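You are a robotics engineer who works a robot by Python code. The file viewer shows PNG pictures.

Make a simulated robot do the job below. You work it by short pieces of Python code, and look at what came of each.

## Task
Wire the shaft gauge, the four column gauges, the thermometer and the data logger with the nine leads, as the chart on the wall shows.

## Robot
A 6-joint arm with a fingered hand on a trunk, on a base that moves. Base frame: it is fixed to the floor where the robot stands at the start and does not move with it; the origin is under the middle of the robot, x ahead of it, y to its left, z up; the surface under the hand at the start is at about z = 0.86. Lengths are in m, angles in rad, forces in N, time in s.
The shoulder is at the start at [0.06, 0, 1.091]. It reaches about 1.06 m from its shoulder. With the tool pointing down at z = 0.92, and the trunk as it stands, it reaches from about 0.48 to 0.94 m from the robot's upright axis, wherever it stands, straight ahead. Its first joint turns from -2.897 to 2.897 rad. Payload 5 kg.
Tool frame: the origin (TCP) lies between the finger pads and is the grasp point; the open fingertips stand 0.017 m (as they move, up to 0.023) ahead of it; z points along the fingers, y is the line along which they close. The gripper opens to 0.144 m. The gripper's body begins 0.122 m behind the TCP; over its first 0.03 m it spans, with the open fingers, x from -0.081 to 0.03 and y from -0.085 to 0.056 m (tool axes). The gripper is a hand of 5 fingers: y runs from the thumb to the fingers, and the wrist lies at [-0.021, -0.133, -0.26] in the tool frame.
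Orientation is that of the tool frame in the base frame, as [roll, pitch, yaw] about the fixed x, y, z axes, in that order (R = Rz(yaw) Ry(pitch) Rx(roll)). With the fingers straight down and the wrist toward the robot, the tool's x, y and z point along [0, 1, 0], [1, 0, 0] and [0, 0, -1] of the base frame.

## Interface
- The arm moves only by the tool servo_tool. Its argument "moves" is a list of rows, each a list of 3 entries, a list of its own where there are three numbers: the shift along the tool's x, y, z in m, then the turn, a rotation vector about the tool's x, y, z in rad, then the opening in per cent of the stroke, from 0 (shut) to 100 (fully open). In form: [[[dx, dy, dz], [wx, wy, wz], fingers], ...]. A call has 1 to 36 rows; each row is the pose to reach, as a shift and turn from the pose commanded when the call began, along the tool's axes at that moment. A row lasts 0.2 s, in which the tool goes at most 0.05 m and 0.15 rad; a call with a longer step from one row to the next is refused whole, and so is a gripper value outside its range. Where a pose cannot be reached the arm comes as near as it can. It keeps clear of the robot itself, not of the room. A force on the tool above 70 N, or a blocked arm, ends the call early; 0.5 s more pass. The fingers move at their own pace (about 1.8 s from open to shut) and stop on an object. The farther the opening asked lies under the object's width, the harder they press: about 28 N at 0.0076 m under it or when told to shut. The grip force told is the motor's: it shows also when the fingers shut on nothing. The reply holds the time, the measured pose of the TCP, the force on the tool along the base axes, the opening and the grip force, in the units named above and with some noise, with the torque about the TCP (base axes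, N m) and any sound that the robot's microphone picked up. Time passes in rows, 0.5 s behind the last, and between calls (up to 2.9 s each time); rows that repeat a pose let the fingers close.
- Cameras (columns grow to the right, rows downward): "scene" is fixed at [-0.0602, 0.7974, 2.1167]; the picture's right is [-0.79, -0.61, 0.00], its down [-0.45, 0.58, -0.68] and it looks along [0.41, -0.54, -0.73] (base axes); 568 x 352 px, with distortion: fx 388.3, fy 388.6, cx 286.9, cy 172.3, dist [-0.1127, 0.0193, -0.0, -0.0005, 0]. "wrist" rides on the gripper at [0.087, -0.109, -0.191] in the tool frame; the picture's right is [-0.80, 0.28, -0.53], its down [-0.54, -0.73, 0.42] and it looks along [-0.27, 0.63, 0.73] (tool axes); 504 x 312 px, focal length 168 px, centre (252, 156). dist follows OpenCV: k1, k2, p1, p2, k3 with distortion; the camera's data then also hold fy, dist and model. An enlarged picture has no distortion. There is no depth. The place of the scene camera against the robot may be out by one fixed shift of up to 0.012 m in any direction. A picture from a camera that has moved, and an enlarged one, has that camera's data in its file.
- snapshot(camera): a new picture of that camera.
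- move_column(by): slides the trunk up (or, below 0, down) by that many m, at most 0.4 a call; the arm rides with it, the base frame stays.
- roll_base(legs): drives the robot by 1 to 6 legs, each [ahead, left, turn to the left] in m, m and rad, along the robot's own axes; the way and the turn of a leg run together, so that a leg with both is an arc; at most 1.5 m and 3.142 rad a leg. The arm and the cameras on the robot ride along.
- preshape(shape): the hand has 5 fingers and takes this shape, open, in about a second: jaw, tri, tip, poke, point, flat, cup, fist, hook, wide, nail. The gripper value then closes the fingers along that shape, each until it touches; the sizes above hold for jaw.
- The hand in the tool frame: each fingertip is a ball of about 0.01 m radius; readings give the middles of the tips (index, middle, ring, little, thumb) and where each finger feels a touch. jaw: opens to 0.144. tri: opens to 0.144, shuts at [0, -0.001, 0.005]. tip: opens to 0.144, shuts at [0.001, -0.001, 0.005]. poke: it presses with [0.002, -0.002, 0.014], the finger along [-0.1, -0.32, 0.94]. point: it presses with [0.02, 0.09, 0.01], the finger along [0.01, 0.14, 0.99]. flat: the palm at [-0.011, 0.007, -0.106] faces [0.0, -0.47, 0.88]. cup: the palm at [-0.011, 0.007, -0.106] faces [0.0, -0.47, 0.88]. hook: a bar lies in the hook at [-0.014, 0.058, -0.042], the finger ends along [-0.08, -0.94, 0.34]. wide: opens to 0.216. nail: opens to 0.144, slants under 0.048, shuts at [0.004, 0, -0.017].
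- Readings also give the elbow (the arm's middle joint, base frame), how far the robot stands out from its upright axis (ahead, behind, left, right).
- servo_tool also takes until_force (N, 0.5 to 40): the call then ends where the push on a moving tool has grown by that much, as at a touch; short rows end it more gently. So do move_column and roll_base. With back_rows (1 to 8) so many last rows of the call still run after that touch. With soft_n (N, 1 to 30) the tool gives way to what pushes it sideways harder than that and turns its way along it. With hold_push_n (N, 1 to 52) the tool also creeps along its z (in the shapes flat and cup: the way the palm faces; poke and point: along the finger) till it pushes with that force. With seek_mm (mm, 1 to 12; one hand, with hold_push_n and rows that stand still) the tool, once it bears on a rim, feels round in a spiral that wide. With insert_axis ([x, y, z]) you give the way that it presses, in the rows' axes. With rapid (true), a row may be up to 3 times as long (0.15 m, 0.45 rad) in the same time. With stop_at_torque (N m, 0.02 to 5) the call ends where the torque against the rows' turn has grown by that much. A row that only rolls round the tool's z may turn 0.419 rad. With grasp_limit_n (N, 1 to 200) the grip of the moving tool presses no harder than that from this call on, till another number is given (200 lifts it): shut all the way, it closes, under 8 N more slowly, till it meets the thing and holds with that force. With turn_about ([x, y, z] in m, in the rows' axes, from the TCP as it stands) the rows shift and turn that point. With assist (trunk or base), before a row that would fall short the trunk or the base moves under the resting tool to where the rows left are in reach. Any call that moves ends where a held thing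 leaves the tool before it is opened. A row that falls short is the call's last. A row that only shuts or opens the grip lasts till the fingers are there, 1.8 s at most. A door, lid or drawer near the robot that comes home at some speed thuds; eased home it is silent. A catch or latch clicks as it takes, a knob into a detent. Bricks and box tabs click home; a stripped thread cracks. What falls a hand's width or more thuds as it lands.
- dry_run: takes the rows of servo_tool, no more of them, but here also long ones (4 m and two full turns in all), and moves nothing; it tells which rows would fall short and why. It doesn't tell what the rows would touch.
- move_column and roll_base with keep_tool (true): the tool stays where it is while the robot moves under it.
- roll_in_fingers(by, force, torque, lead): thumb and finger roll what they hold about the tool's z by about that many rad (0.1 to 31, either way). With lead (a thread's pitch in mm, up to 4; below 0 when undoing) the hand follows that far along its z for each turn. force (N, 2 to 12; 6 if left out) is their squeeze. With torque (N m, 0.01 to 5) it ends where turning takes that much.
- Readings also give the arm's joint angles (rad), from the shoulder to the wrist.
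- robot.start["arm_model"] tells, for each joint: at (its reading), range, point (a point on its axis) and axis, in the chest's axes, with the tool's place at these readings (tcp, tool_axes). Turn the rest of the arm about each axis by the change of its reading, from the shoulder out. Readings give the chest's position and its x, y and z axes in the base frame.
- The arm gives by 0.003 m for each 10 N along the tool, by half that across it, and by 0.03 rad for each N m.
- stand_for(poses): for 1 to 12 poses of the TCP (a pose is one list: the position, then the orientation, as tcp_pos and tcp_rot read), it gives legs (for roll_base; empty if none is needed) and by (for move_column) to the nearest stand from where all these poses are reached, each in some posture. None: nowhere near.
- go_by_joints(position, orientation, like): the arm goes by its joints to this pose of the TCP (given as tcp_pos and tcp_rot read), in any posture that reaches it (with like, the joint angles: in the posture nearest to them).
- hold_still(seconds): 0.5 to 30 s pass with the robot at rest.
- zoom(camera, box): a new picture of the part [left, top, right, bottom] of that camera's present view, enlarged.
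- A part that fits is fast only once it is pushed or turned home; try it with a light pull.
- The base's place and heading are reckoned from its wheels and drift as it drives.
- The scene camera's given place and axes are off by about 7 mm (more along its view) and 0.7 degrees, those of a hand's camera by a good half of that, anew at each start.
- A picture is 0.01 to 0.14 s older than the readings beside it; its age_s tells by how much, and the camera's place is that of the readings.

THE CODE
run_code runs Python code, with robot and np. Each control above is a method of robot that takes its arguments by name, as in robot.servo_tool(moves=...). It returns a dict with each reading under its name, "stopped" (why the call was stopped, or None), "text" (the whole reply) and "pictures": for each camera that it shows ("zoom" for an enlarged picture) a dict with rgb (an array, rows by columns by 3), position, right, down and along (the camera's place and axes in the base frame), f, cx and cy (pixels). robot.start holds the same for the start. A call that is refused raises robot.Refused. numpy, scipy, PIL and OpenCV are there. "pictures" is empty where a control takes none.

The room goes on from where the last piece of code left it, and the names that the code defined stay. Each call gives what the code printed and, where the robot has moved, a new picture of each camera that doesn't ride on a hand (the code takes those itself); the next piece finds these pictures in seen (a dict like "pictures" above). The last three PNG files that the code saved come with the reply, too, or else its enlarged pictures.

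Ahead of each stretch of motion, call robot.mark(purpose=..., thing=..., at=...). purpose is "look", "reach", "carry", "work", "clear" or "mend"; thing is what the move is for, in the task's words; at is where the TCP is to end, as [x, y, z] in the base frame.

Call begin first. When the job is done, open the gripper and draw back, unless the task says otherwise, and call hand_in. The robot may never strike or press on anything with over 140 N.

Request:
begin()

```text
The code runs in /workdir/runs/start0.
time: 0.0
tcp_pos: [0.5379, 0.016, 1.2718]
tcp_rot: [-3.14, 0.0, 1.57]
force: [-0.1, 0.8, 0.2]
torque: [-0.03, 0.01, -0.02]
opening: 0.1437
finger_force: 0.1
shape: jaw
fingertips: [[0.0082, 0.081, 0.0042], [-0.0161, 0.0826, 0.0063], [-0.0386, 0.083, -0.0005], [-0.0609, 0.0803, -0.0256], [-0.0005, -0.0826, 0.0025]]
joint angles: [0.017, -0.272, 0.0, 1.717, -0.33, 1.236, -0.361]
elbow: [-0.0016, 0.0027, 1.4411]
trunk travel left (down, up): [-0.5, 0.09]
robot x, y, heading: [0.0009, -0.0008, -0.003]
stands out: [0.646, 0.319, 0.319, 0.319]
chest position: [0.0006, 0.0019, 1.0915]
chest axes: [[1.0, 0.0, -0.0004], [0.0, 1.0, -0.0004], [0.0004, 0.0004, 1.0]]
at 0 s; pictures: scene
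```

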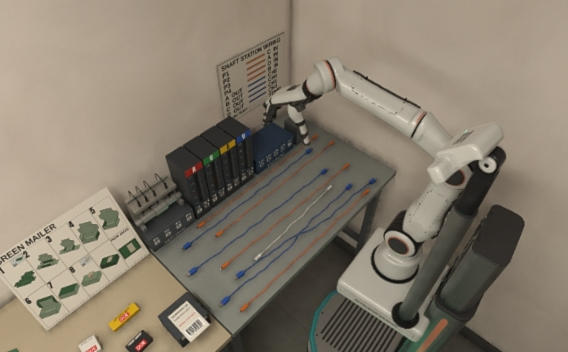

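```python
import json
print({k:(v if k not in('pictures',) else list(v.keys())) for k,v in robot.start.items()})
from PIL import Image
def save(p,name,scale=1):
    im=Image.fromarray(np.asarray(p['rgb']).astype(np.uint8))
    if scale!=1: im=im.resize((int(im.width*scale),int(im.height*scale)),Image.LANCZOS)
    im.save(name)
r=robot.zoom(camera='scene',box=[210,25,304,125]); z=r['pictures']['zoom']; print(r['text']); print({k:v for k,v in z.items() if k!='rgb'}, z['rgb'].shape)
save(z,'chart.png')
r=robot.snapshot(camera='wrist'); w=r['pictures']['wrist']; save(w,'w.png',2); print({k:v for k,v in w.items() if k!='rgb'})
r=robot.zoom(camera='scene',box=[110,100,410,330]); save(r['pictures']['zoom'],'tab.png')
```

```text
{'stopped': None, 'text': 'time: 0.0\ntcp_pos: [0.5379, 0.016, 1.2718]\ntcp_rot: [-3.14, 0.0, 1.57]\nforce: [-0.1, 0.8, 0.2]\ntorque: [-0.03, 0.01, -0.02]\nopening: 0.1437\nfinger_force: 0.1\nshape: jaw\nfingertips: [[0.0082, 0.081, 0.0042], [-0.0161, 0.0826, 0.0063], [-0.0386, 0.083, -0.0005], [-0.0609, 0.0803, -0.0256], [-0.0005, -0.0826, 0.0025]]\njoint angles: [0.017, -0.272, 0.0, 1.717, -0.33, 1.236, -0.361]\nelbow: [-0.0016, 0.0027, 1.4411]\ntrunk travel left (down, up): [-0.5, 0.09]\nrobot x, y, heading: [0.0009, -0.0008, -0.003]\nstands out: [0.646, 0.319, 0.319, 0.319]\nchest position: [0.0006, 0.0019, 1.0915]\nchest axes: [[1.0, 0.0, -0.0004], [0.0, 1.0, -0.0004], [0.0004, 0.0004, 1.0]]', 'time': 0.0, 'tcp_pos': [0.5379, 0.016, 1.2718], 'tcp_rot': [-3.14, 0.0, 1.57], 'force': [-0.1, 0.8, 0.2], 'torque': [-0.03, 0.01, -0.02], 'opening': 0.1437, 'finger_force': 0.1, 'shape': 'jaw', 'fingertips': [[0.0082, 0.081, 0.0042], [-0.0161, 0.0826, 0.0063], [-0.0386, 0.083, -0.0005], [-0.0609, 0.0803, -0.0256], [-0.0005, -0.0826, 0.0025]], 'joint angles':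 [0.017, -0.272, 0.0, 1.717, -0.33, 1.236, -0.361], 'elbow': [-0.0016, 0.0027, 1.4411], 'trunk travel left (down, up)': [-0.5, 0.09], 'robot x, y, heading': [0.0009, -0.0008, -0.003], 'stands out': [0.646, 0.319, 0.319, 0.319], 'chest position': [0.0006, 0.0019, 1.0915], 'chest axes': [[1.0, 0.0, -0.0004], [0.0, 1.0, -0.0004], [0.0004, 0.0004, 1.0]], 'pictures': ['scene', 'wrist'], 'arm_model': {'at': [0.01728, -0.27245, 0.0, 1.71758, -0.32969, 1.23552, -0.36076], 'range': [[-2.86234, 2.86234], [-1.46608, 2.05949], [0.0, 0.0], [0.03491, 2.56563], [-2.86234, 2.86234], [-2.86234, 2.86234], [-3.00197, 3.00197]], 'point': [[0.0596, -0.0004, -0.1714], [0.0596, -0.0004, 0.0003], [0.031, 0.0, 0.1025], [0.0019, 0.0004, 0.3515], [0.1272, -0.0018, 0.4068], [0.4039, -0.0066, 0.4419], [0.4461, -0.0066, 0.386]], 'axis': [[0.0004, 0.0004, -1.0], [0.0172, 0.9999, 0.0004], [0.0, 0.0, 0.0], [0.0172, 0.9999, 0.0004], [0.9919, -0.0172, 0.1258], [0.5455, 0.8101, -0.2148], [0.6022, 0.0003, -0.7983]], 'slides': [False, False, False, False, False, False, False], 'tcp': [0.5374, 0.0148, 0.1818], 'tool_axes': [[0.0003, 1.0, 0.0005], [1.0, -0.0003, 0.0005], [0.0005, 0.0005, -1.0]]}}
3.41 times; it has an f, cx and cy of its own
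{'position': array([-0.0602,  0.7974,  2.1167]), 'right': array([-0.7917, -0.6109,  0.    ]), 'down': array([-0.4488,  0.5816, -0.6784]), 'along': array([ 0.4145, -0.5371, -0.7347]), 'f': 1324.4, 'cx': 388.2, 'cy': 512.5, 'age_s': 0.035} (351, 568, 3)
{'position': array([0.4299, 0.1008, 1.4626]), 'right': array([ 0.2837, -0.7969,  0.5333]), 'down': array([-0.7263, -0.5418, -0.4231]), 'along': array([ 0.6261, -0.2672, -0.7325]), 'f': 167.8, 'cx': 252.0, 'cy': 156.0, 'age_s': 0.051}
at 0 s; pictures: chart.png, w.png, tab.png
```

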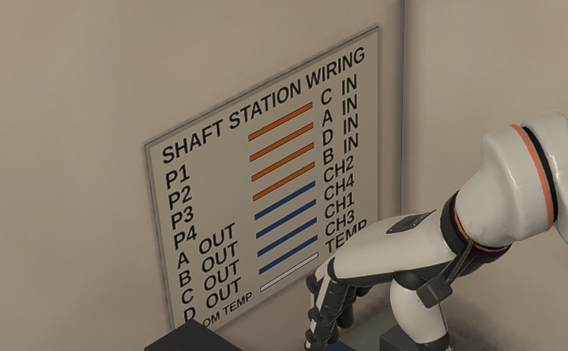

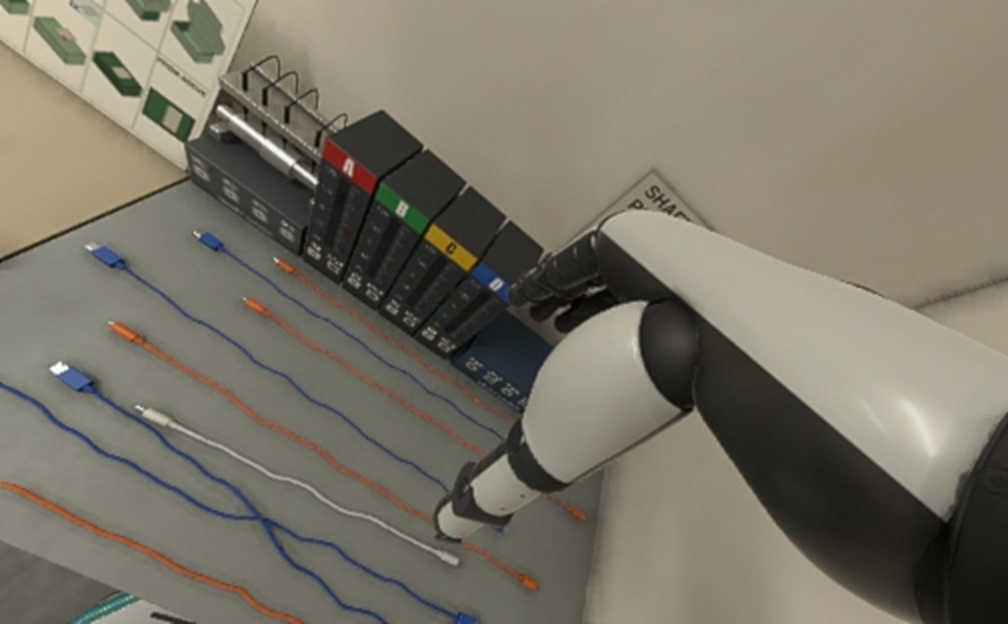

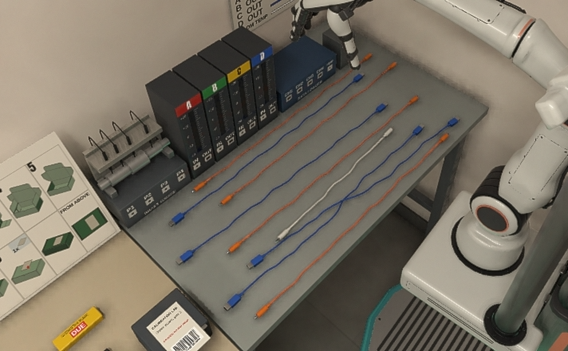

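```python
def zs(cam,box,name,scale=2):
    r=robot.zoom(camera=cam,box=box); z=r['pictures']['zoom']; save(z,name,scale); return z
z1=zs('scene',[135,190,230,255],'a.png')
z2=zs('scene',[180,145,275,225],'b.png')
z3=zs('scene',[245,115,340,180],'c.png')
```

```text
at 0 s; pictures: a.png, b.png, c.png
```

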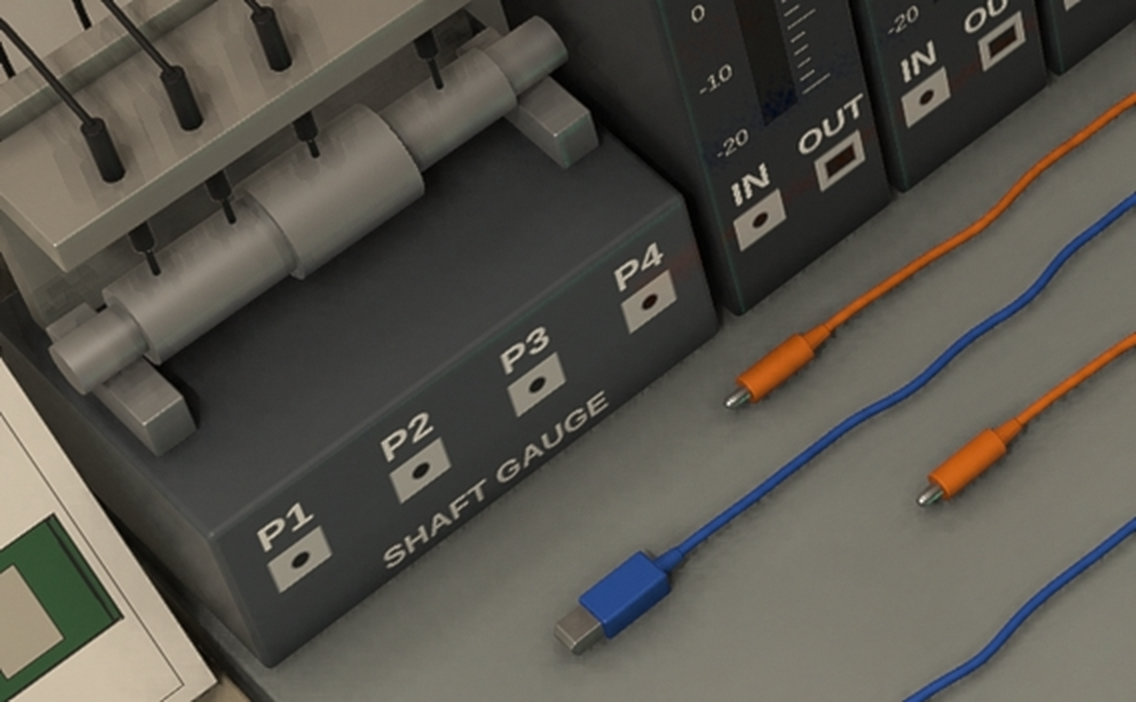

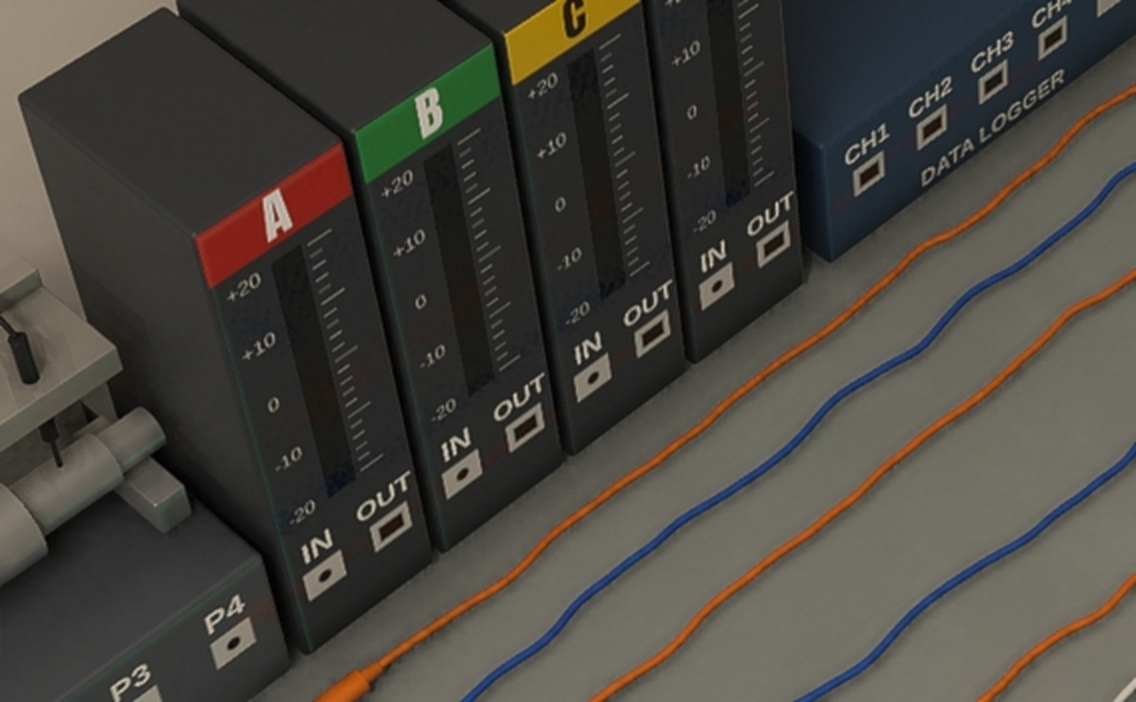

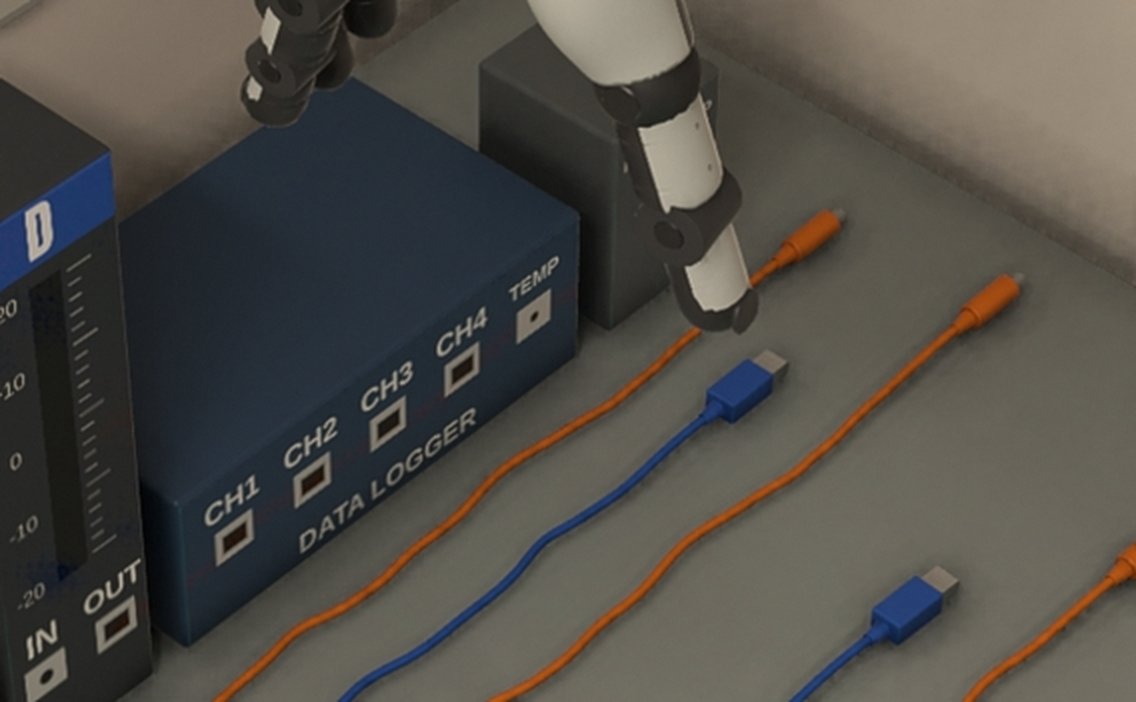

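```python
z4=zs('wrist',[85,60,185,140],'a.png')
z5=zs('wrist',[145,110,265,205],'b.png')
z6=zs('wrist',[10,100,150,220],'c.png')
```

```text
at 0 s; pictures: a.png, b.png, c.png
```

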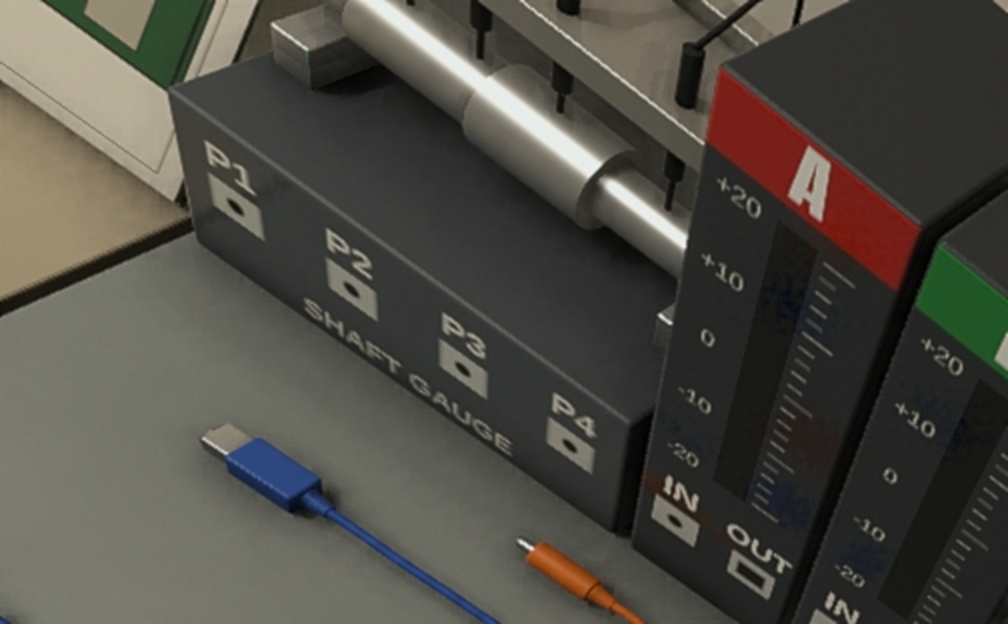

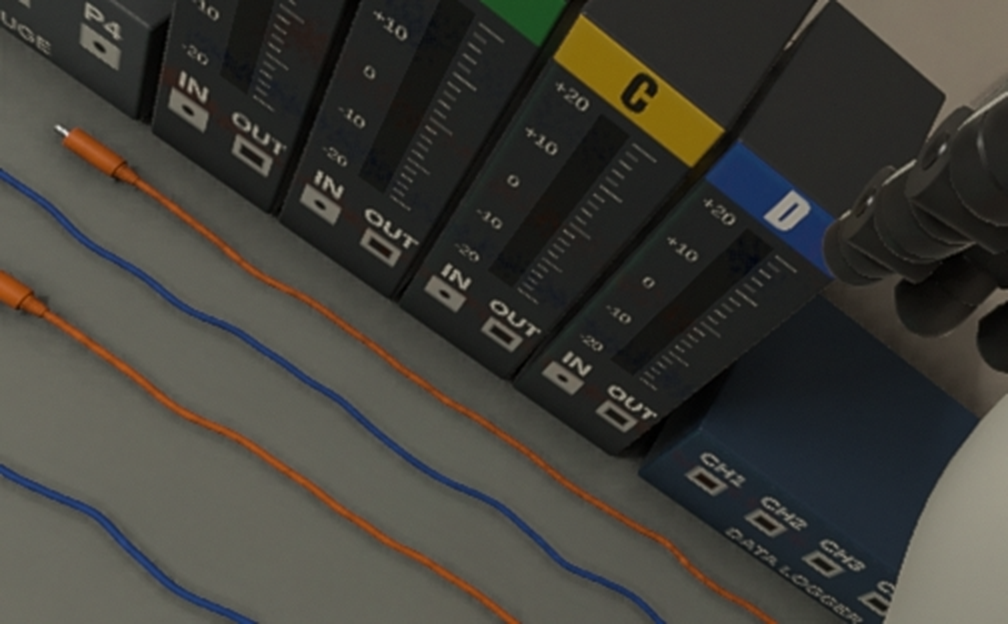

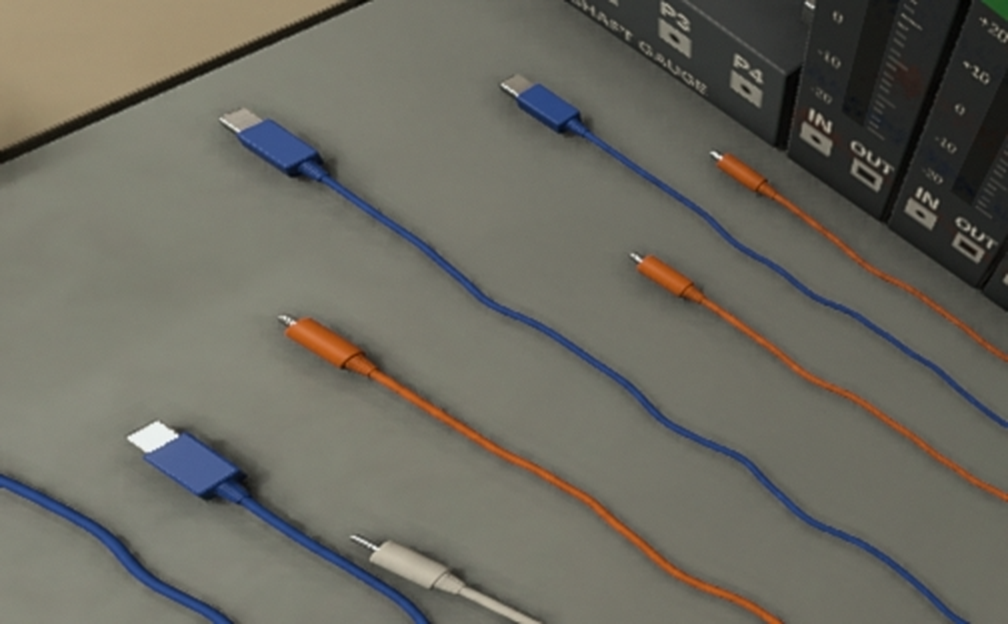

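```python
z=zs('scene',[215,55,290,120],'a.png')
z=zs('scene',[280,130,380,200],'b.png')
z=zs('scene',[180,235,290,320],'c.png')
```

```text
at 0 s; pictures: a.png, b.png, c.png
```

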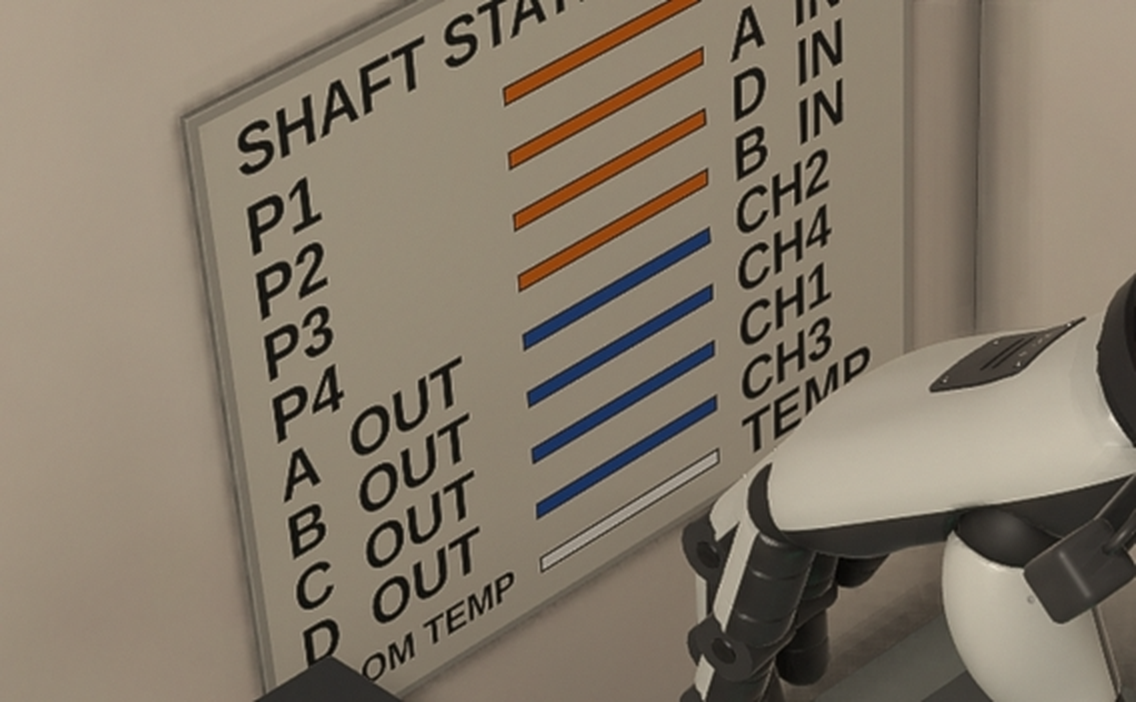

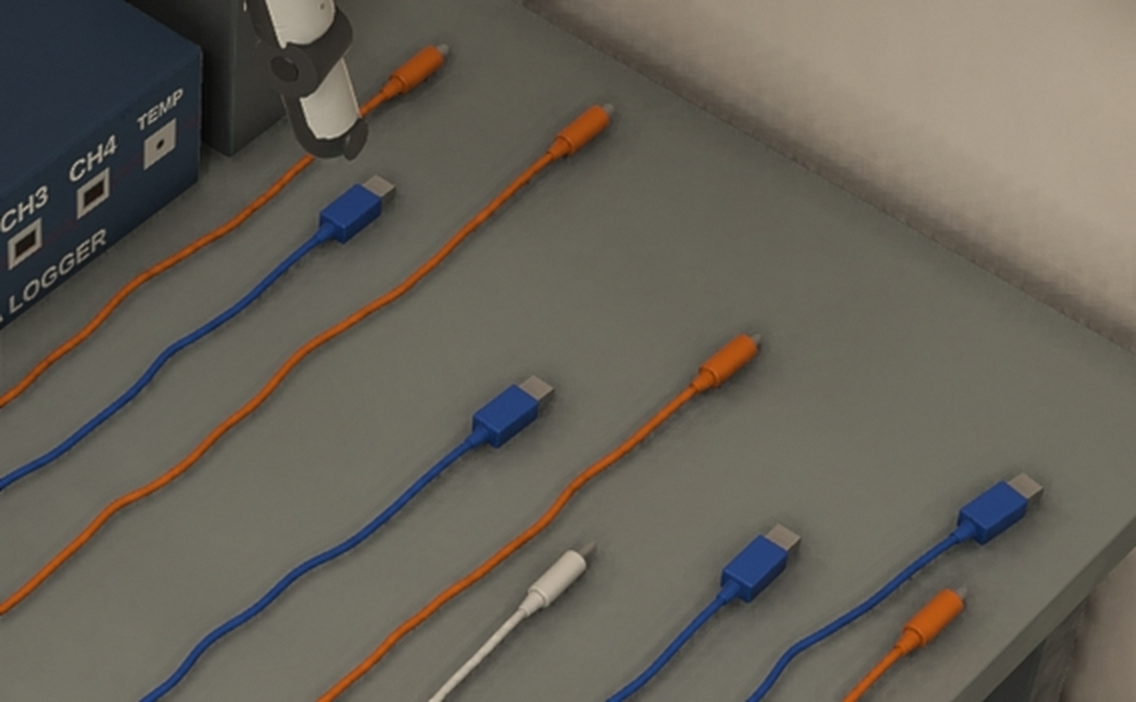

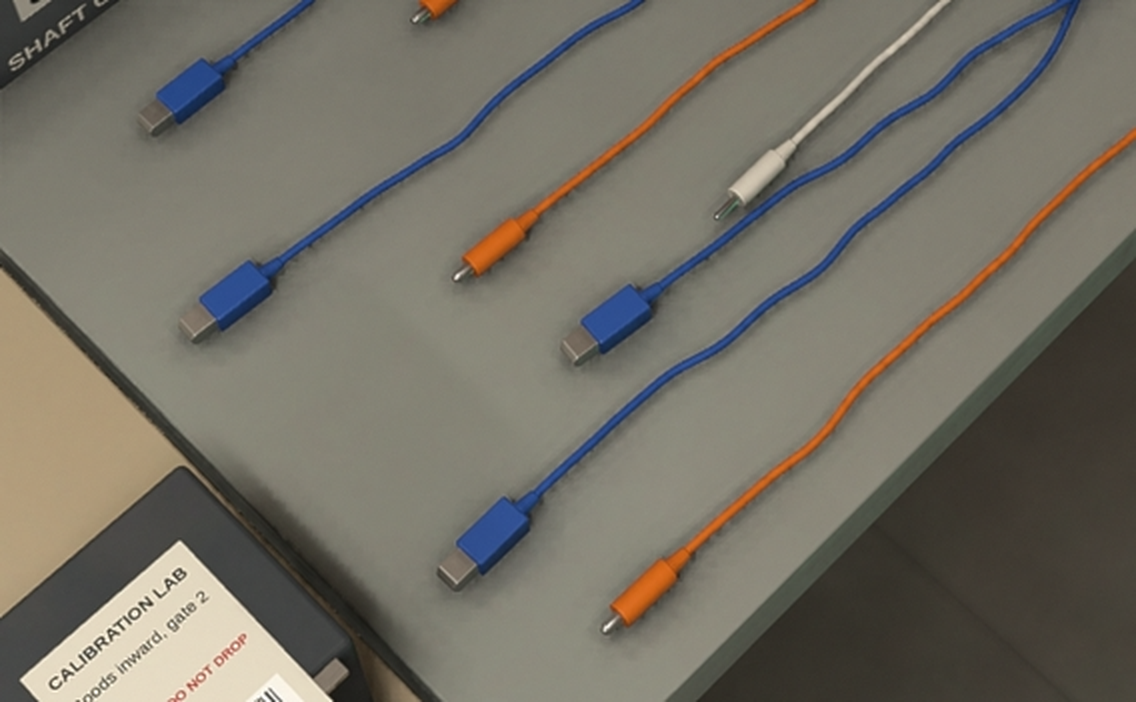

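```python
import cv2
from scipy.spatial.transform import Rotation as Rot
def ray(p,u,v):
    d=np.array(p['along'])+np.array(p['right'])*(u-p['cx'])/p['f']+np.array(p['down'])*(v-p['cy'])/p['f']
    return np.array(p['position'],float),d/np.linalg.norm(d)
def proj(p,X):
    X=np.asarray(X,float)-np.array(p['position'])
    a=X@np.array(p['along']); 
    return np.stack([p['cx']+p['f']*(X@np.array(p['right']))/a, p['cy']+p['f']*(X@np.array(p['down']))/a],-1)
def hit(p,u,v,axis,val):
    o,d=ray(p,u,v); return o+d*(val-o[axis])/d[axis]
def tri(rays):
    A=np.zeros((3,3));b=np.zeros(3)
    for o,d in rays:
        M=np.eye(3)-np.outer(d,d);A+=M;b+=M@o
    X=np.linalg.solve(A,b)
    return X,[float(np.linalg.norm(np.cross(X-o,d))) for o,d in rays]
def tiles(cam,region,w=95,h=59,ov=10):
    out=[]
    l,t,r_,b=region
    ys=list(np.arange(t,b-ov,h-ov)); xs=list(np.arange(l,r_-ov,w-ov))
    W,H=(568,352) if cam=='scene' else (504,312)
    for y in ys:
        for x in xs:
            x=min(x,W-w);y=min(y,H-h)
            out.append(robot.zoom(camera=cam,box=[int(x),int(y),int(x+w),int(y+h)])['pictures']['zoom'])
    return out
def warp(pics,P):
    # P: HxWx3 points
    out=np.zeros(P.shape[:2]+(3,),np.float32); best=np.full(P.shape[:2],-1.0)
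    for p in pics:
        uv=proj(p,P).astype(np.float32); H,W=p['rgb'].shape[:2]
        a=(P-np.array(p['position']))@np.array(p['along'])
        m=np.minimum(np.minimum(uv[...,0],W-1-uv[...,0]),np.minimum(uv[...,1],H-1-uv[...,1])); m[a<=0]=-1
        im=cv2.remap(np.asarray(p['rgb']).astype(np.float32),uv[...,0]-0.5,uv[...,1]-0.5,cv2.INTER_CUBIC)
        k=(m>best)&(m>0); out[k]=im[k]; best[k]=m[k]
    return np.clip(out,0,255).astype(np.uint8)
def ortho(pics,x0,x1,y0,y1,z,res,name=None,grid=0.05):
    xs=np.arange(x1,x0,-res); ys=np.arange(y1,y0,-res)
    X,Y=np.meshgrid(xs,ys,indexing='ij'); P=np.stack([X,Y,np.full_like(X,z)],-1)
    im=warp(pics,P); raw=im.copy()
    if grid:
        for x in np.arange(np.ceil(x0/grid)*grid,x1,grid):
            r=int(round((x1-x)/res)); cv2.line(im,(0,r),(8,r),(255,255,0),1); cv2.putText(im,'%.3f'%x,(10,r+4),0,0.4,(255,255,0),1)
            for y in np.arange(np.ceil(y0/grid)*grid,y1,grid):
                c=int(round((y1-y)/res)); cv2.drawMarker(im,(c,r),(255,255,0),cv2.MARKER_CROSS,5,1)
        for y in np.arange(np.ceil(y0/grid)*grid,y1,grid):
            c=int(round((y1-y)/res)); cv2.putText(im,'%.3f'%y,(c-18,12),0,0.35,(255,255,0),1)
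    if name: Image.fromarray(im).save(name)
    return raw
S0=tiles('scene',[120,100,410,340])
W0=tiles('wrist',[0,50,310,312],w=84,h=52,ov=8)
print(len(S0),len(W0))
ortho(S0,0.3,0.95,-0.55,0.55,0.865,0.0008,'a.png')
ortho(W0,0.3,0.95,-0.55,0.55,0.865,0.0008,'b.png');
```

```text
20 24
at 0 s; pictures: a.png, b.png
```

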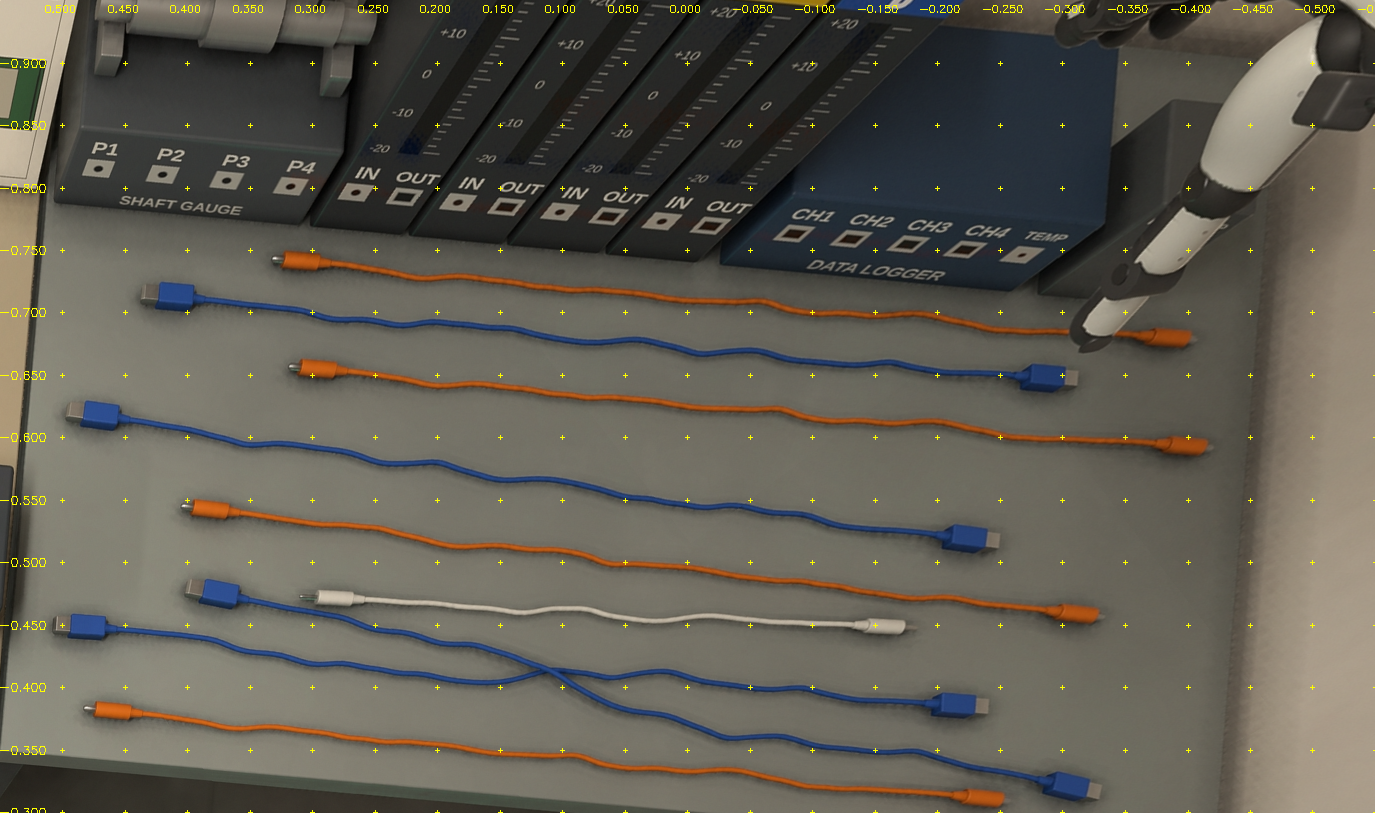

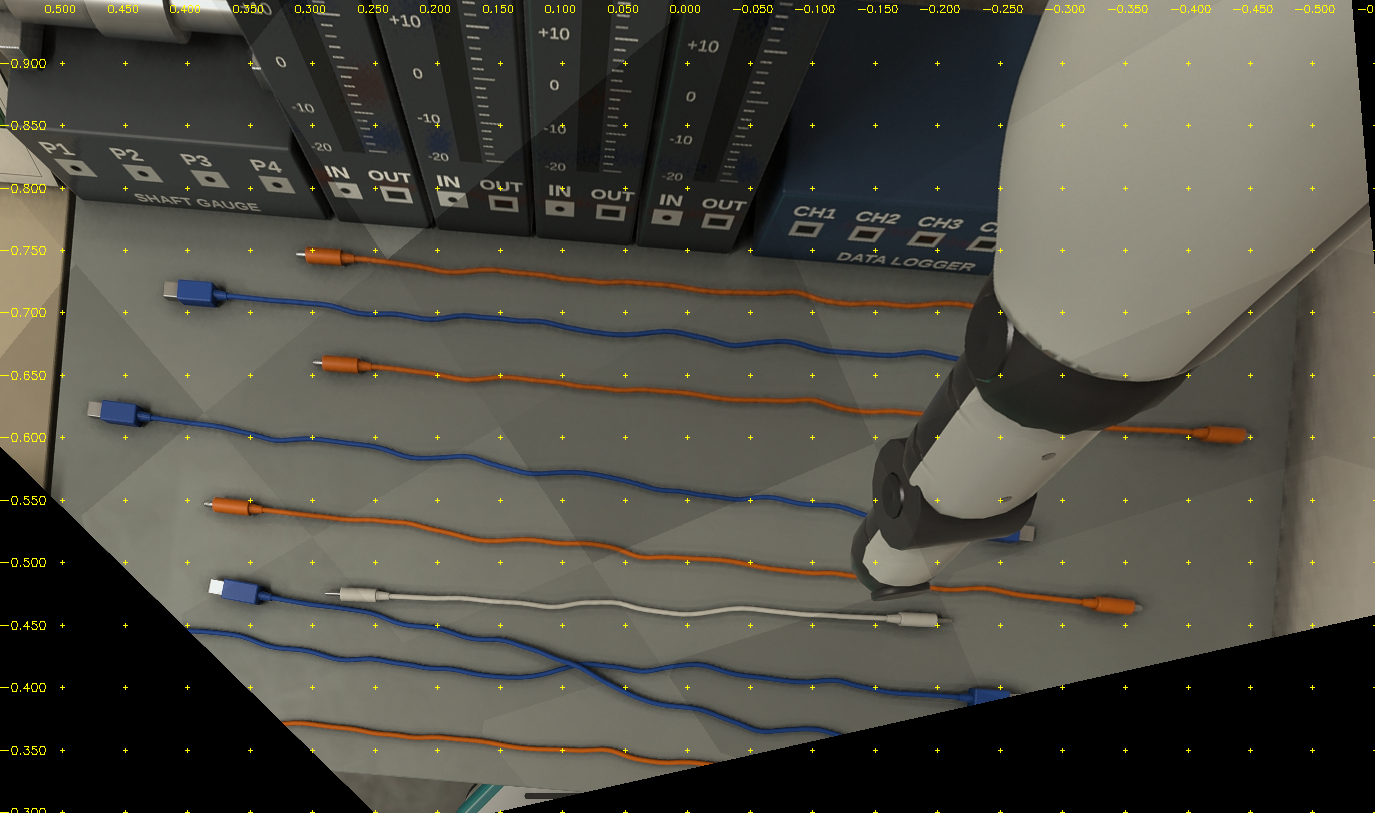

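```python
AM=robot.start['arm_model']
q0=np.array(AM['at']); PT=np.array(AM['point']); AX=np.array(AM['axis']); RNG=np.array(AM['range'])
for i in range(7):
    n=np.linalg.norm(AX[i]); 
    if n>0: AX[i]/=n
print(np.array(AM['tool_axes']))
def orth(M):
    U,_,V=np.linalg.svd(M); return U@V
T0=np.eye(4); T0[:3,:3]=orth(np.array(AM['tool_axes']).T); T0[:3,3]=AM['tcp']
JI=[0,1,3,4,5,6]
def fk(q,chest=np.array([0.0006,0.0019,1.0915]),full=False):
    T=np.eye(4); T[:3,3]=chest; pts=[];axs=[]
    for i in JI:
        pts.append(T[:3,:3]@PT[i]+T[:3,3]); axs.append(T[:3,:3]@AX[i])
        R=Rot.from_rotvec(AX[i]*(q[i]-q0[i])).as_matrix(); M=np.eye(4); M[:3,:3]=R; M[:3,3]=PT[i]-R@PT[i]
        T=T@M
    T=T@T0
    return (T,np.array(pts),np.array(axs)) if full else T
def ik(p,R,q,chest=np.array([0.0006,0.0019,1.0915]),it=60):
    q=np.array(q,float)
    for k in range(it):
        T,pts,axs=fk(q,chest,True)
        e=np.r_[p-T[:3,3],0.3*Rot.from_matrix(R@T[:3,:3].T).as_rotvec()]
        J=np.vstack([np.cross(axs,T[:3,3]-pts).T,0.3*axs.T])
        if np.linalg.norm(e)<1e-5: break
        dq=J.T@np.linalg.solve(J@J.T+1e-5*np.eye(6),e)
        m=np.abs(dq).max()
        if m>0.3: dq*=0.3/m
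        q[JI]+=dq; q=np.clip(q,RNG[:,0],RNG[:,1])
    return q,np.linalg.norm(e),np.linalg.svd(J)[1][-1]
def Rgrasp(yaw,tilt):
    # plug tip points along horizontal yaw; hand leans back from the tip by tilt
    a=np.array([np.cos(yaw),np.sin(yaw),0]); up=np.array([0,0,1.])
    x=a*np.cos(tilt)+up*np.sin(tilt); z=a*np.sin(tilt)-up*np.cos(tilt); y=np.cross(z,x)
    return np.stack([x,y,z],1)
print(fk(q0))
def face(pics,o,yaw,s0,s1,z0,z1,res,name=None):
    t=np.array([-np.sin(yaw),np.cos(yaw),0])
    ss=np.arange(s1,s0,-res); zz=np.arange(z1,z0,-res)
    Z,S=np.meshgrid(zz,ss,indexing='ij'); P=np.array([o[0],o[1],0])+S[...,None]*t+Z[...,None]*np.array([0,0,1.])
    im=warp(pics,P); raw=im.copy()
    g=0.05 if s1-s0>0.3 else 0.01
    for z in np.arange(np.ceil(z0/g)*g,z1,g):
        r=int(round((z1-z)/res)); cv2.putText(im,'%.2f'%z,(2,r+4),0,0.4,(255,255,0),1)
        for s in np.arange(np.ceil(s0/g)*g,s1,g):
            c=int(round((s1-s)/res)); cv2.drawMarker(im,(c,r),(255,255,0),cv2.MARKER_CROSS,5,1)
    for s in np.arange(np.ceil(s0/g)*g,s1,g):
        c=int(round((s1-s)/res)); cv2.putText(im,'%.2f'%s,(c-18,12),0,0.35,(255,255,0),1)
    if name: Image.fromarray(im).save(name)
    return raw
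face(S0,(0.742,0),np.radians(-5.2),-0.42,0.55,0.83,1.2,0.0007,'a.png')
face(W0,(0.750,0),np.radians(-5.2),-0.42,0.55,0.83,1.2,0.0007,'b.png');
```

```text
[[ 3.e-04  1.e+00  5.e-04]
 [ 1.e+00 -3.e-04  5.e-04]
 [ 5.e-04  5.e-04 -1.e+00]]
[[ 2.99874912e-04  9.99999830e-01  5.00074852e-04  5.38000000e-01]
 [ 9.99999830e-01 -3.00124911e-04  4.99924853e-04  1.67000000e-02]
 [ 5.00074852e-04  4.99924853e-04 -9.99999750e-01  1.27330000e+00]
 [ 0.00000000e+00  0.00000000e+00  0.00000000e+00  1.00000000e+00]]
at 0 s; pictures: a.png, b.png
```

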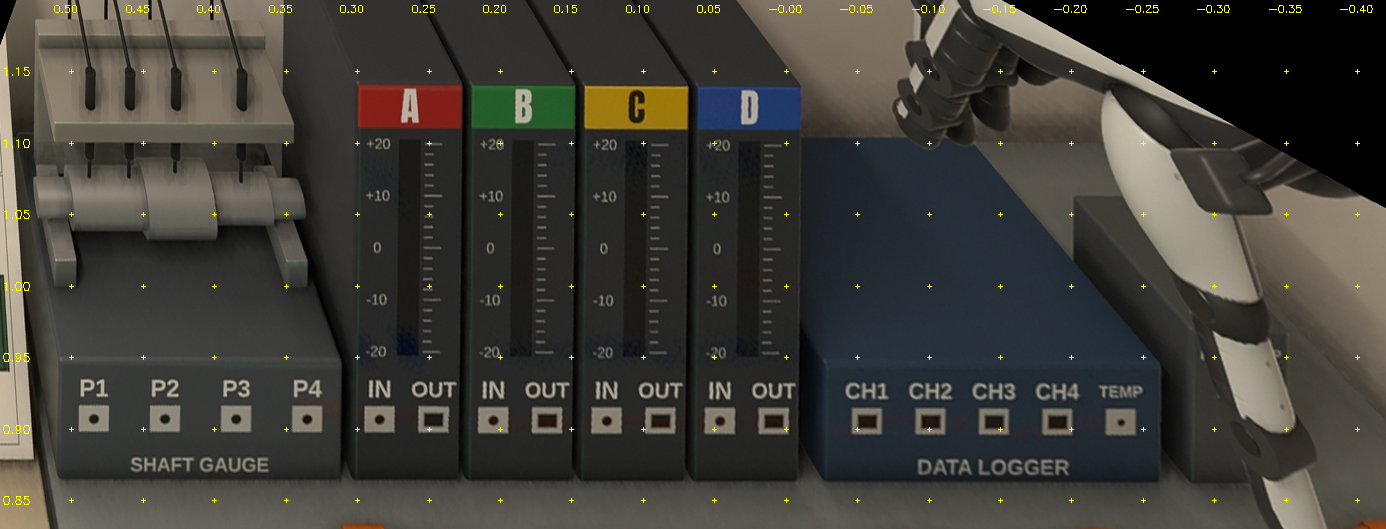

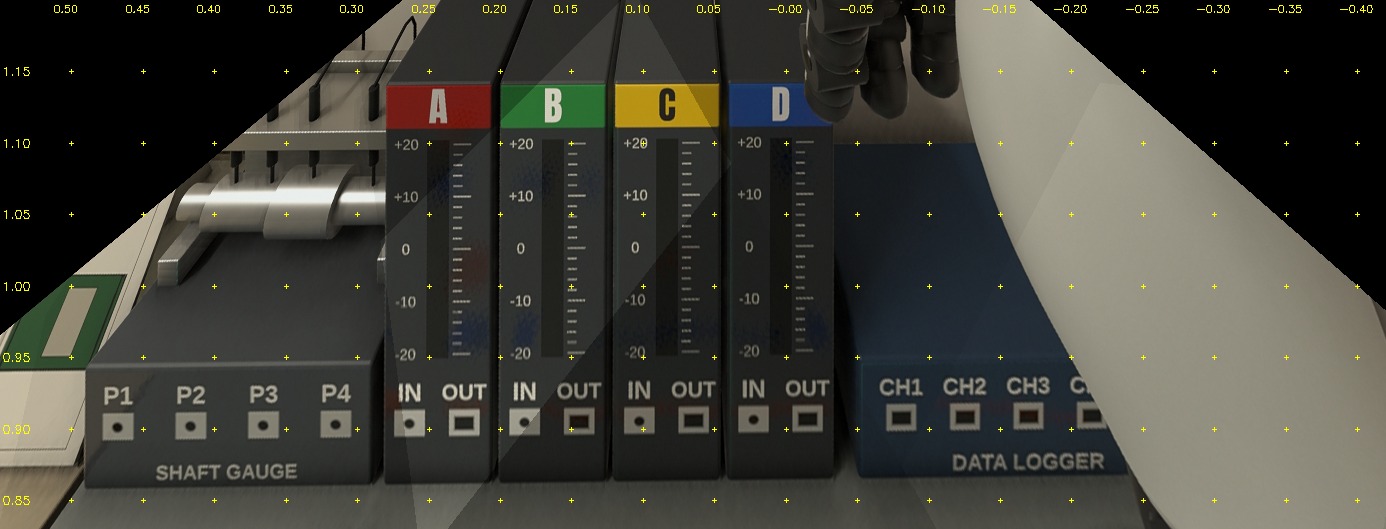

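```python
robot.mark(purpose='reach',thing='first orange lead, left plug',at=[0.745,0.29,0.875])
r=robot.preshape(shape='tip'); print(r['text'])
z=zs('scene',[250,70,345,150],'a.png')
w=robot.snapshot(camera='wrist')['pictures']['wrist']; save(w,'b.png',2)
```

```text
time: 0.9
tcp_pos: [0.5375, 0.0158, 1.2716]
tcp_rot: [-3.14, 0.002, 1.569]
force: [1.3, -0.8, 0.3]
torque: [0.01, 0.01, 0.01]
opening: 0.1398
finger_force: 0.1
shape: tip
fingertips: [[0.0016, 0.0758, 0.0059], [-0.0132, -0.0052, -0.0605], [-0.0366, -0.011, -0.0765], [-0.0518, -0.0133, -0.0813], [-0.0005, -0.0826, 0.0025]]
joint angles: [0.016, -0.274, 0.0, 1.719, -0.332, 1.236, -0.358]
elbow: [0.0032, 0.0008, 1.4438]
trunk travel left (down, up): [-0.5, 0.09]
robot x, y, heading: [0.0009, -0.0008, -0.003]
stands out: [0.627, 0.319, 0.319, 0.319]
chest position: [0.0006, 0.0019, 1.0915]
chest axes: [[1.0, 0.0, -0.0003], [0.0, 1.0, -0.0004], [0.0003, 0.0004, 1.0]]
at 1 s; pictures: scene, a.png, b.png
```

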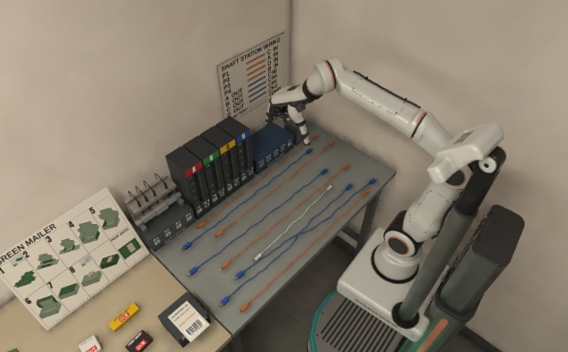

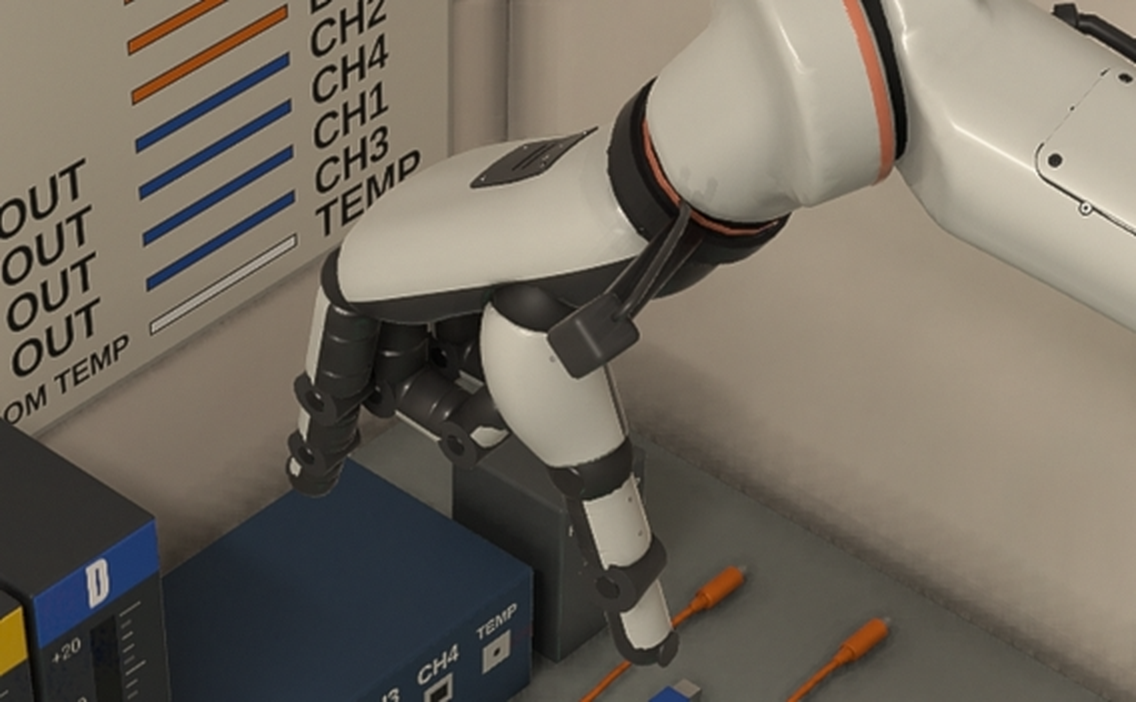

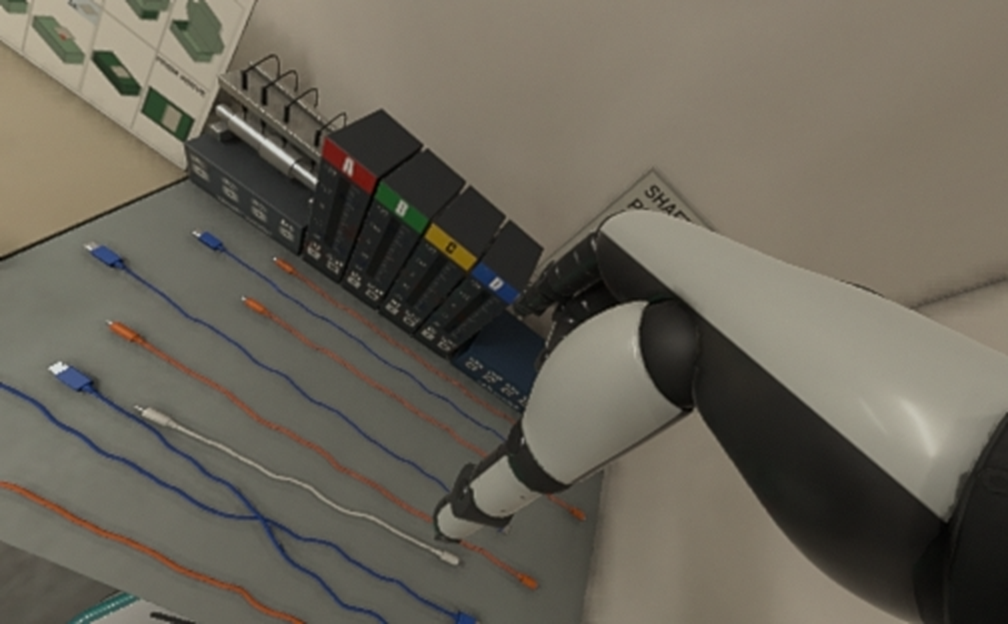

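```python
np.set_printoptions(precision=4,suppress=True,linewidth=160)
D=np.radians
def slerp(Ra,Rb,t): return Rot.from_rotvec(t*Rot.from_matrix(Rb@Ra.T).as_rotvec()).as_matrix()@Ra
def follow(q,pa,Ra,pb,Rb,chest,n=15):
    worst=0;sm=9
    for t in np.linspace(0,1,n)[1:]:
        q,e,s=ik(pa+(pb-pa)*t,slerp(Ra,Rb,t),q,chest); worst=max(worst,e); sm=min(sm,s)
    return q,worst,sm
L={'O1':((.745,.29),(.685,-.41)),'B1':((.715,.39),(.65,-.31)),'O2':((.658,.28),(.60,-.43)),'B2':((.62,.455),(.522,-.25)),'O3':((.545,.365),(.465,-.34)),'W':((.475,.263),(.454,-.185)),'B3':((.478,.355),(.325,-.33)),'B4':((.448,.46),(.39,-.24)),'O4':((.38,.44),(.315,-.265))}
for dz in (0,):
    ch=np.array([0.0006,0.0019,1.0915+dz]); print('dz',dz)
    T=fk(q0,ch); Ri=Rgrasp(D(-5),D(30)); pm=np.array([0.65,0.1,0.95])
    qm,e,s=follow(q0,T[:3,3],T[:3,:3],pm,Ri,ch); print('mid',qm,e,s)
    for y in (0.47,0.2,0,-0.2,-0.34):
        q,e,s=follow(qm,pm,Ri,np.array([0.735+0.09*y,y,0.91]),Ri,ch); print('sock',y,q,round(e,4),round(s,3))
    for k,(a,b) in L.items():
        for pp,yaw in ((a,85),(b,-95)):
            q,e,s=follow(qm,pm,Ri,np.array([*pp,0.875]),Rgrasp(D(yaw),D(30)),ch); pts=fk(q,ch,True)[1]; print(k,yaw,q,round(e,4),round(s,3),pts[4],pts[5])
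```

```text
dz 0
mid [-0.4942  0.4114  0.      1.8644 -1.3062  1.3008  2.5204] 9.736668468654531e-06 0.08597536735739263
sock 0.47 [-0.8142  1.4834  0.      0.0891 -1.4518  2.197   1.8616] 0.0844 0.007
sock 0.2 [-0.5541  0.8156  0.      1.3064 -1.2923  1.4673  2.3617] 0.0 0.089
sock 0 [-0.2619  0.5737  0.      1.7238 -1.3481  1.1068  2.4941] 0.0 0.102
sock -0.2 [ 0.1065  0.4978  0.      1.8493 -1.4435  0.7909  2.496 ] 0.0 0.078
sock -0.34 [ 0.3677  0.5437  0.      1.7735 -1.4426  0.5895  2.399 ] 0.0 0.059
O1 85 [-0.2751  0.6402  0.      1.7172 -1.4636 -0.1859  2.1646] 0.1423 0.007 [0.5992 0.1536 1.0897] [0.6436 0.1778 1.0412]
O1 -95 [ 0.342   1.5513  0.      0.0349 -1.5795  2.5988  1.9678] 0.0655 0.01 [ 0.7811 -0.2552  1.0926] [ 0.7438 -0.2757  1.037 ]
B1 85 [-0.4599  0.6576  0.      1.6865 -1.259  -0.0337  2.0136] 0.0 0.003 [0.5692 0.2536 1.0897] [0.6136 0.2778 1.0412]
B1 -95 [ 0.2336  1.2741  0.      0.5586 -1.5067  2.4772  2.1825] 0.0 0.025 [ 0.7958 -0.1736  1.0897] [ 0.7513 -0.1978  1.0412]
O2 85 [-0.3612  0.4475  0.      1.9701 -2.8623  0.0116  3.002 ] 0.1782 0.001 [0.518  0.1744 1.1127] [0.5619 0.1908 1.0606]
O2 -95 [ 0.4064  1.2074  0.      0.6824 -1.4133  2.2266  2.2448] 0.0 0.038 [ 0.7458 -0.2936  1.0897] [ 0.7014 -0.3178  1.0412]
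B2 85 [-0.6536  0.5589  0.      1.8594 -2.213   0.1567  3.002 ] 0.0028 0.016 [0.4742 0.3186 1.0897] [0.5186 0.3428 1.0412]
B2 -95 [ 0.1871  0.7737  0.      1.4788 -1.0905  1.9093  2.7774] 0.0 0.094 [ 0.6678 -0.1136  1.0897] [ 0.6234 -0.1378  1.0412]
O3 85 [-0.5732  0.3291  0.      2.2212 -2.8623  0.2468  3.002 ] 0.1722 0.028 [0.4067 0.2252 1.0954] [0.4512 0.248  1.0464]
O3 -95 [ 0.3565  0.7008  0.      1.6092 -1.1217  1.7517  2.77  ] 0.0 0.103 [ 0.6108 -0.2036  1.0897] [ 0.5664 -0.2278  1.0412]
W 85 [-0.408   0.0801  0.      2.5499 -2.8623  0.2532  3.002 ] 0.1631 0.027 [0.3376 0.1214 1.1029] [0.3818 0.1349 1.0503]
W -95 [ 0.0925  0.6011  0.      1.7856 -0.9711  1.783   2.9583] 0.0 0.113 [ 0.5998 -0.0486  1.0897] [ 0.5554 -0.0728  1.0412]
B3 85 [-0.6556  0.211   0.      2.4078 -2.8351  0.3458  3.002 ] 0.1672 0.037 [0.3384 0.2155 1.0938] [0.3828 0.2396 1.0454]
B3 -95 [ 0.4434  0.4244  0.      2.0874 -1.0952  1.4932  2.9486] 0.0 0.117 [ 0.4708 -0.1936  1.0897] [ 0.4264 -0.2178  1.0412]
B4 85 [-0.9255  0.3241  0.      2.2509 -2.2246  0.4143  3.002 ] 0.0343 0.041 [0.3025 0.3234 1.0898] [0.3469 0.3476 1.0414]
B4 -95 [ 0.2174  0.4887  0.      1.9795 -0.9965  1.6374  2.9845] 0.0 0.116 [ 0.5358 -0.1036  1.0897] [ 0.4914 -0.1278  1.0412]
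O4 85 [-1.0467  0.2174  0.      2.415  -2.1904  0.5101  3.002 ] 0.0416 0.048 [0.2346 0.3033 1.0899] [0.279  0.3275 1.0414]
O4 -95 [ 0.3138  0.3594  0.      2.1942 -1.0204  1.5051  3.002 ] 0.0094 0.117 [ 0.4607 -0.1286  1.0897] [ 0.4163 -0.1528  1.0412]
at 1 s; pictures: none, as the robot has not moved
```

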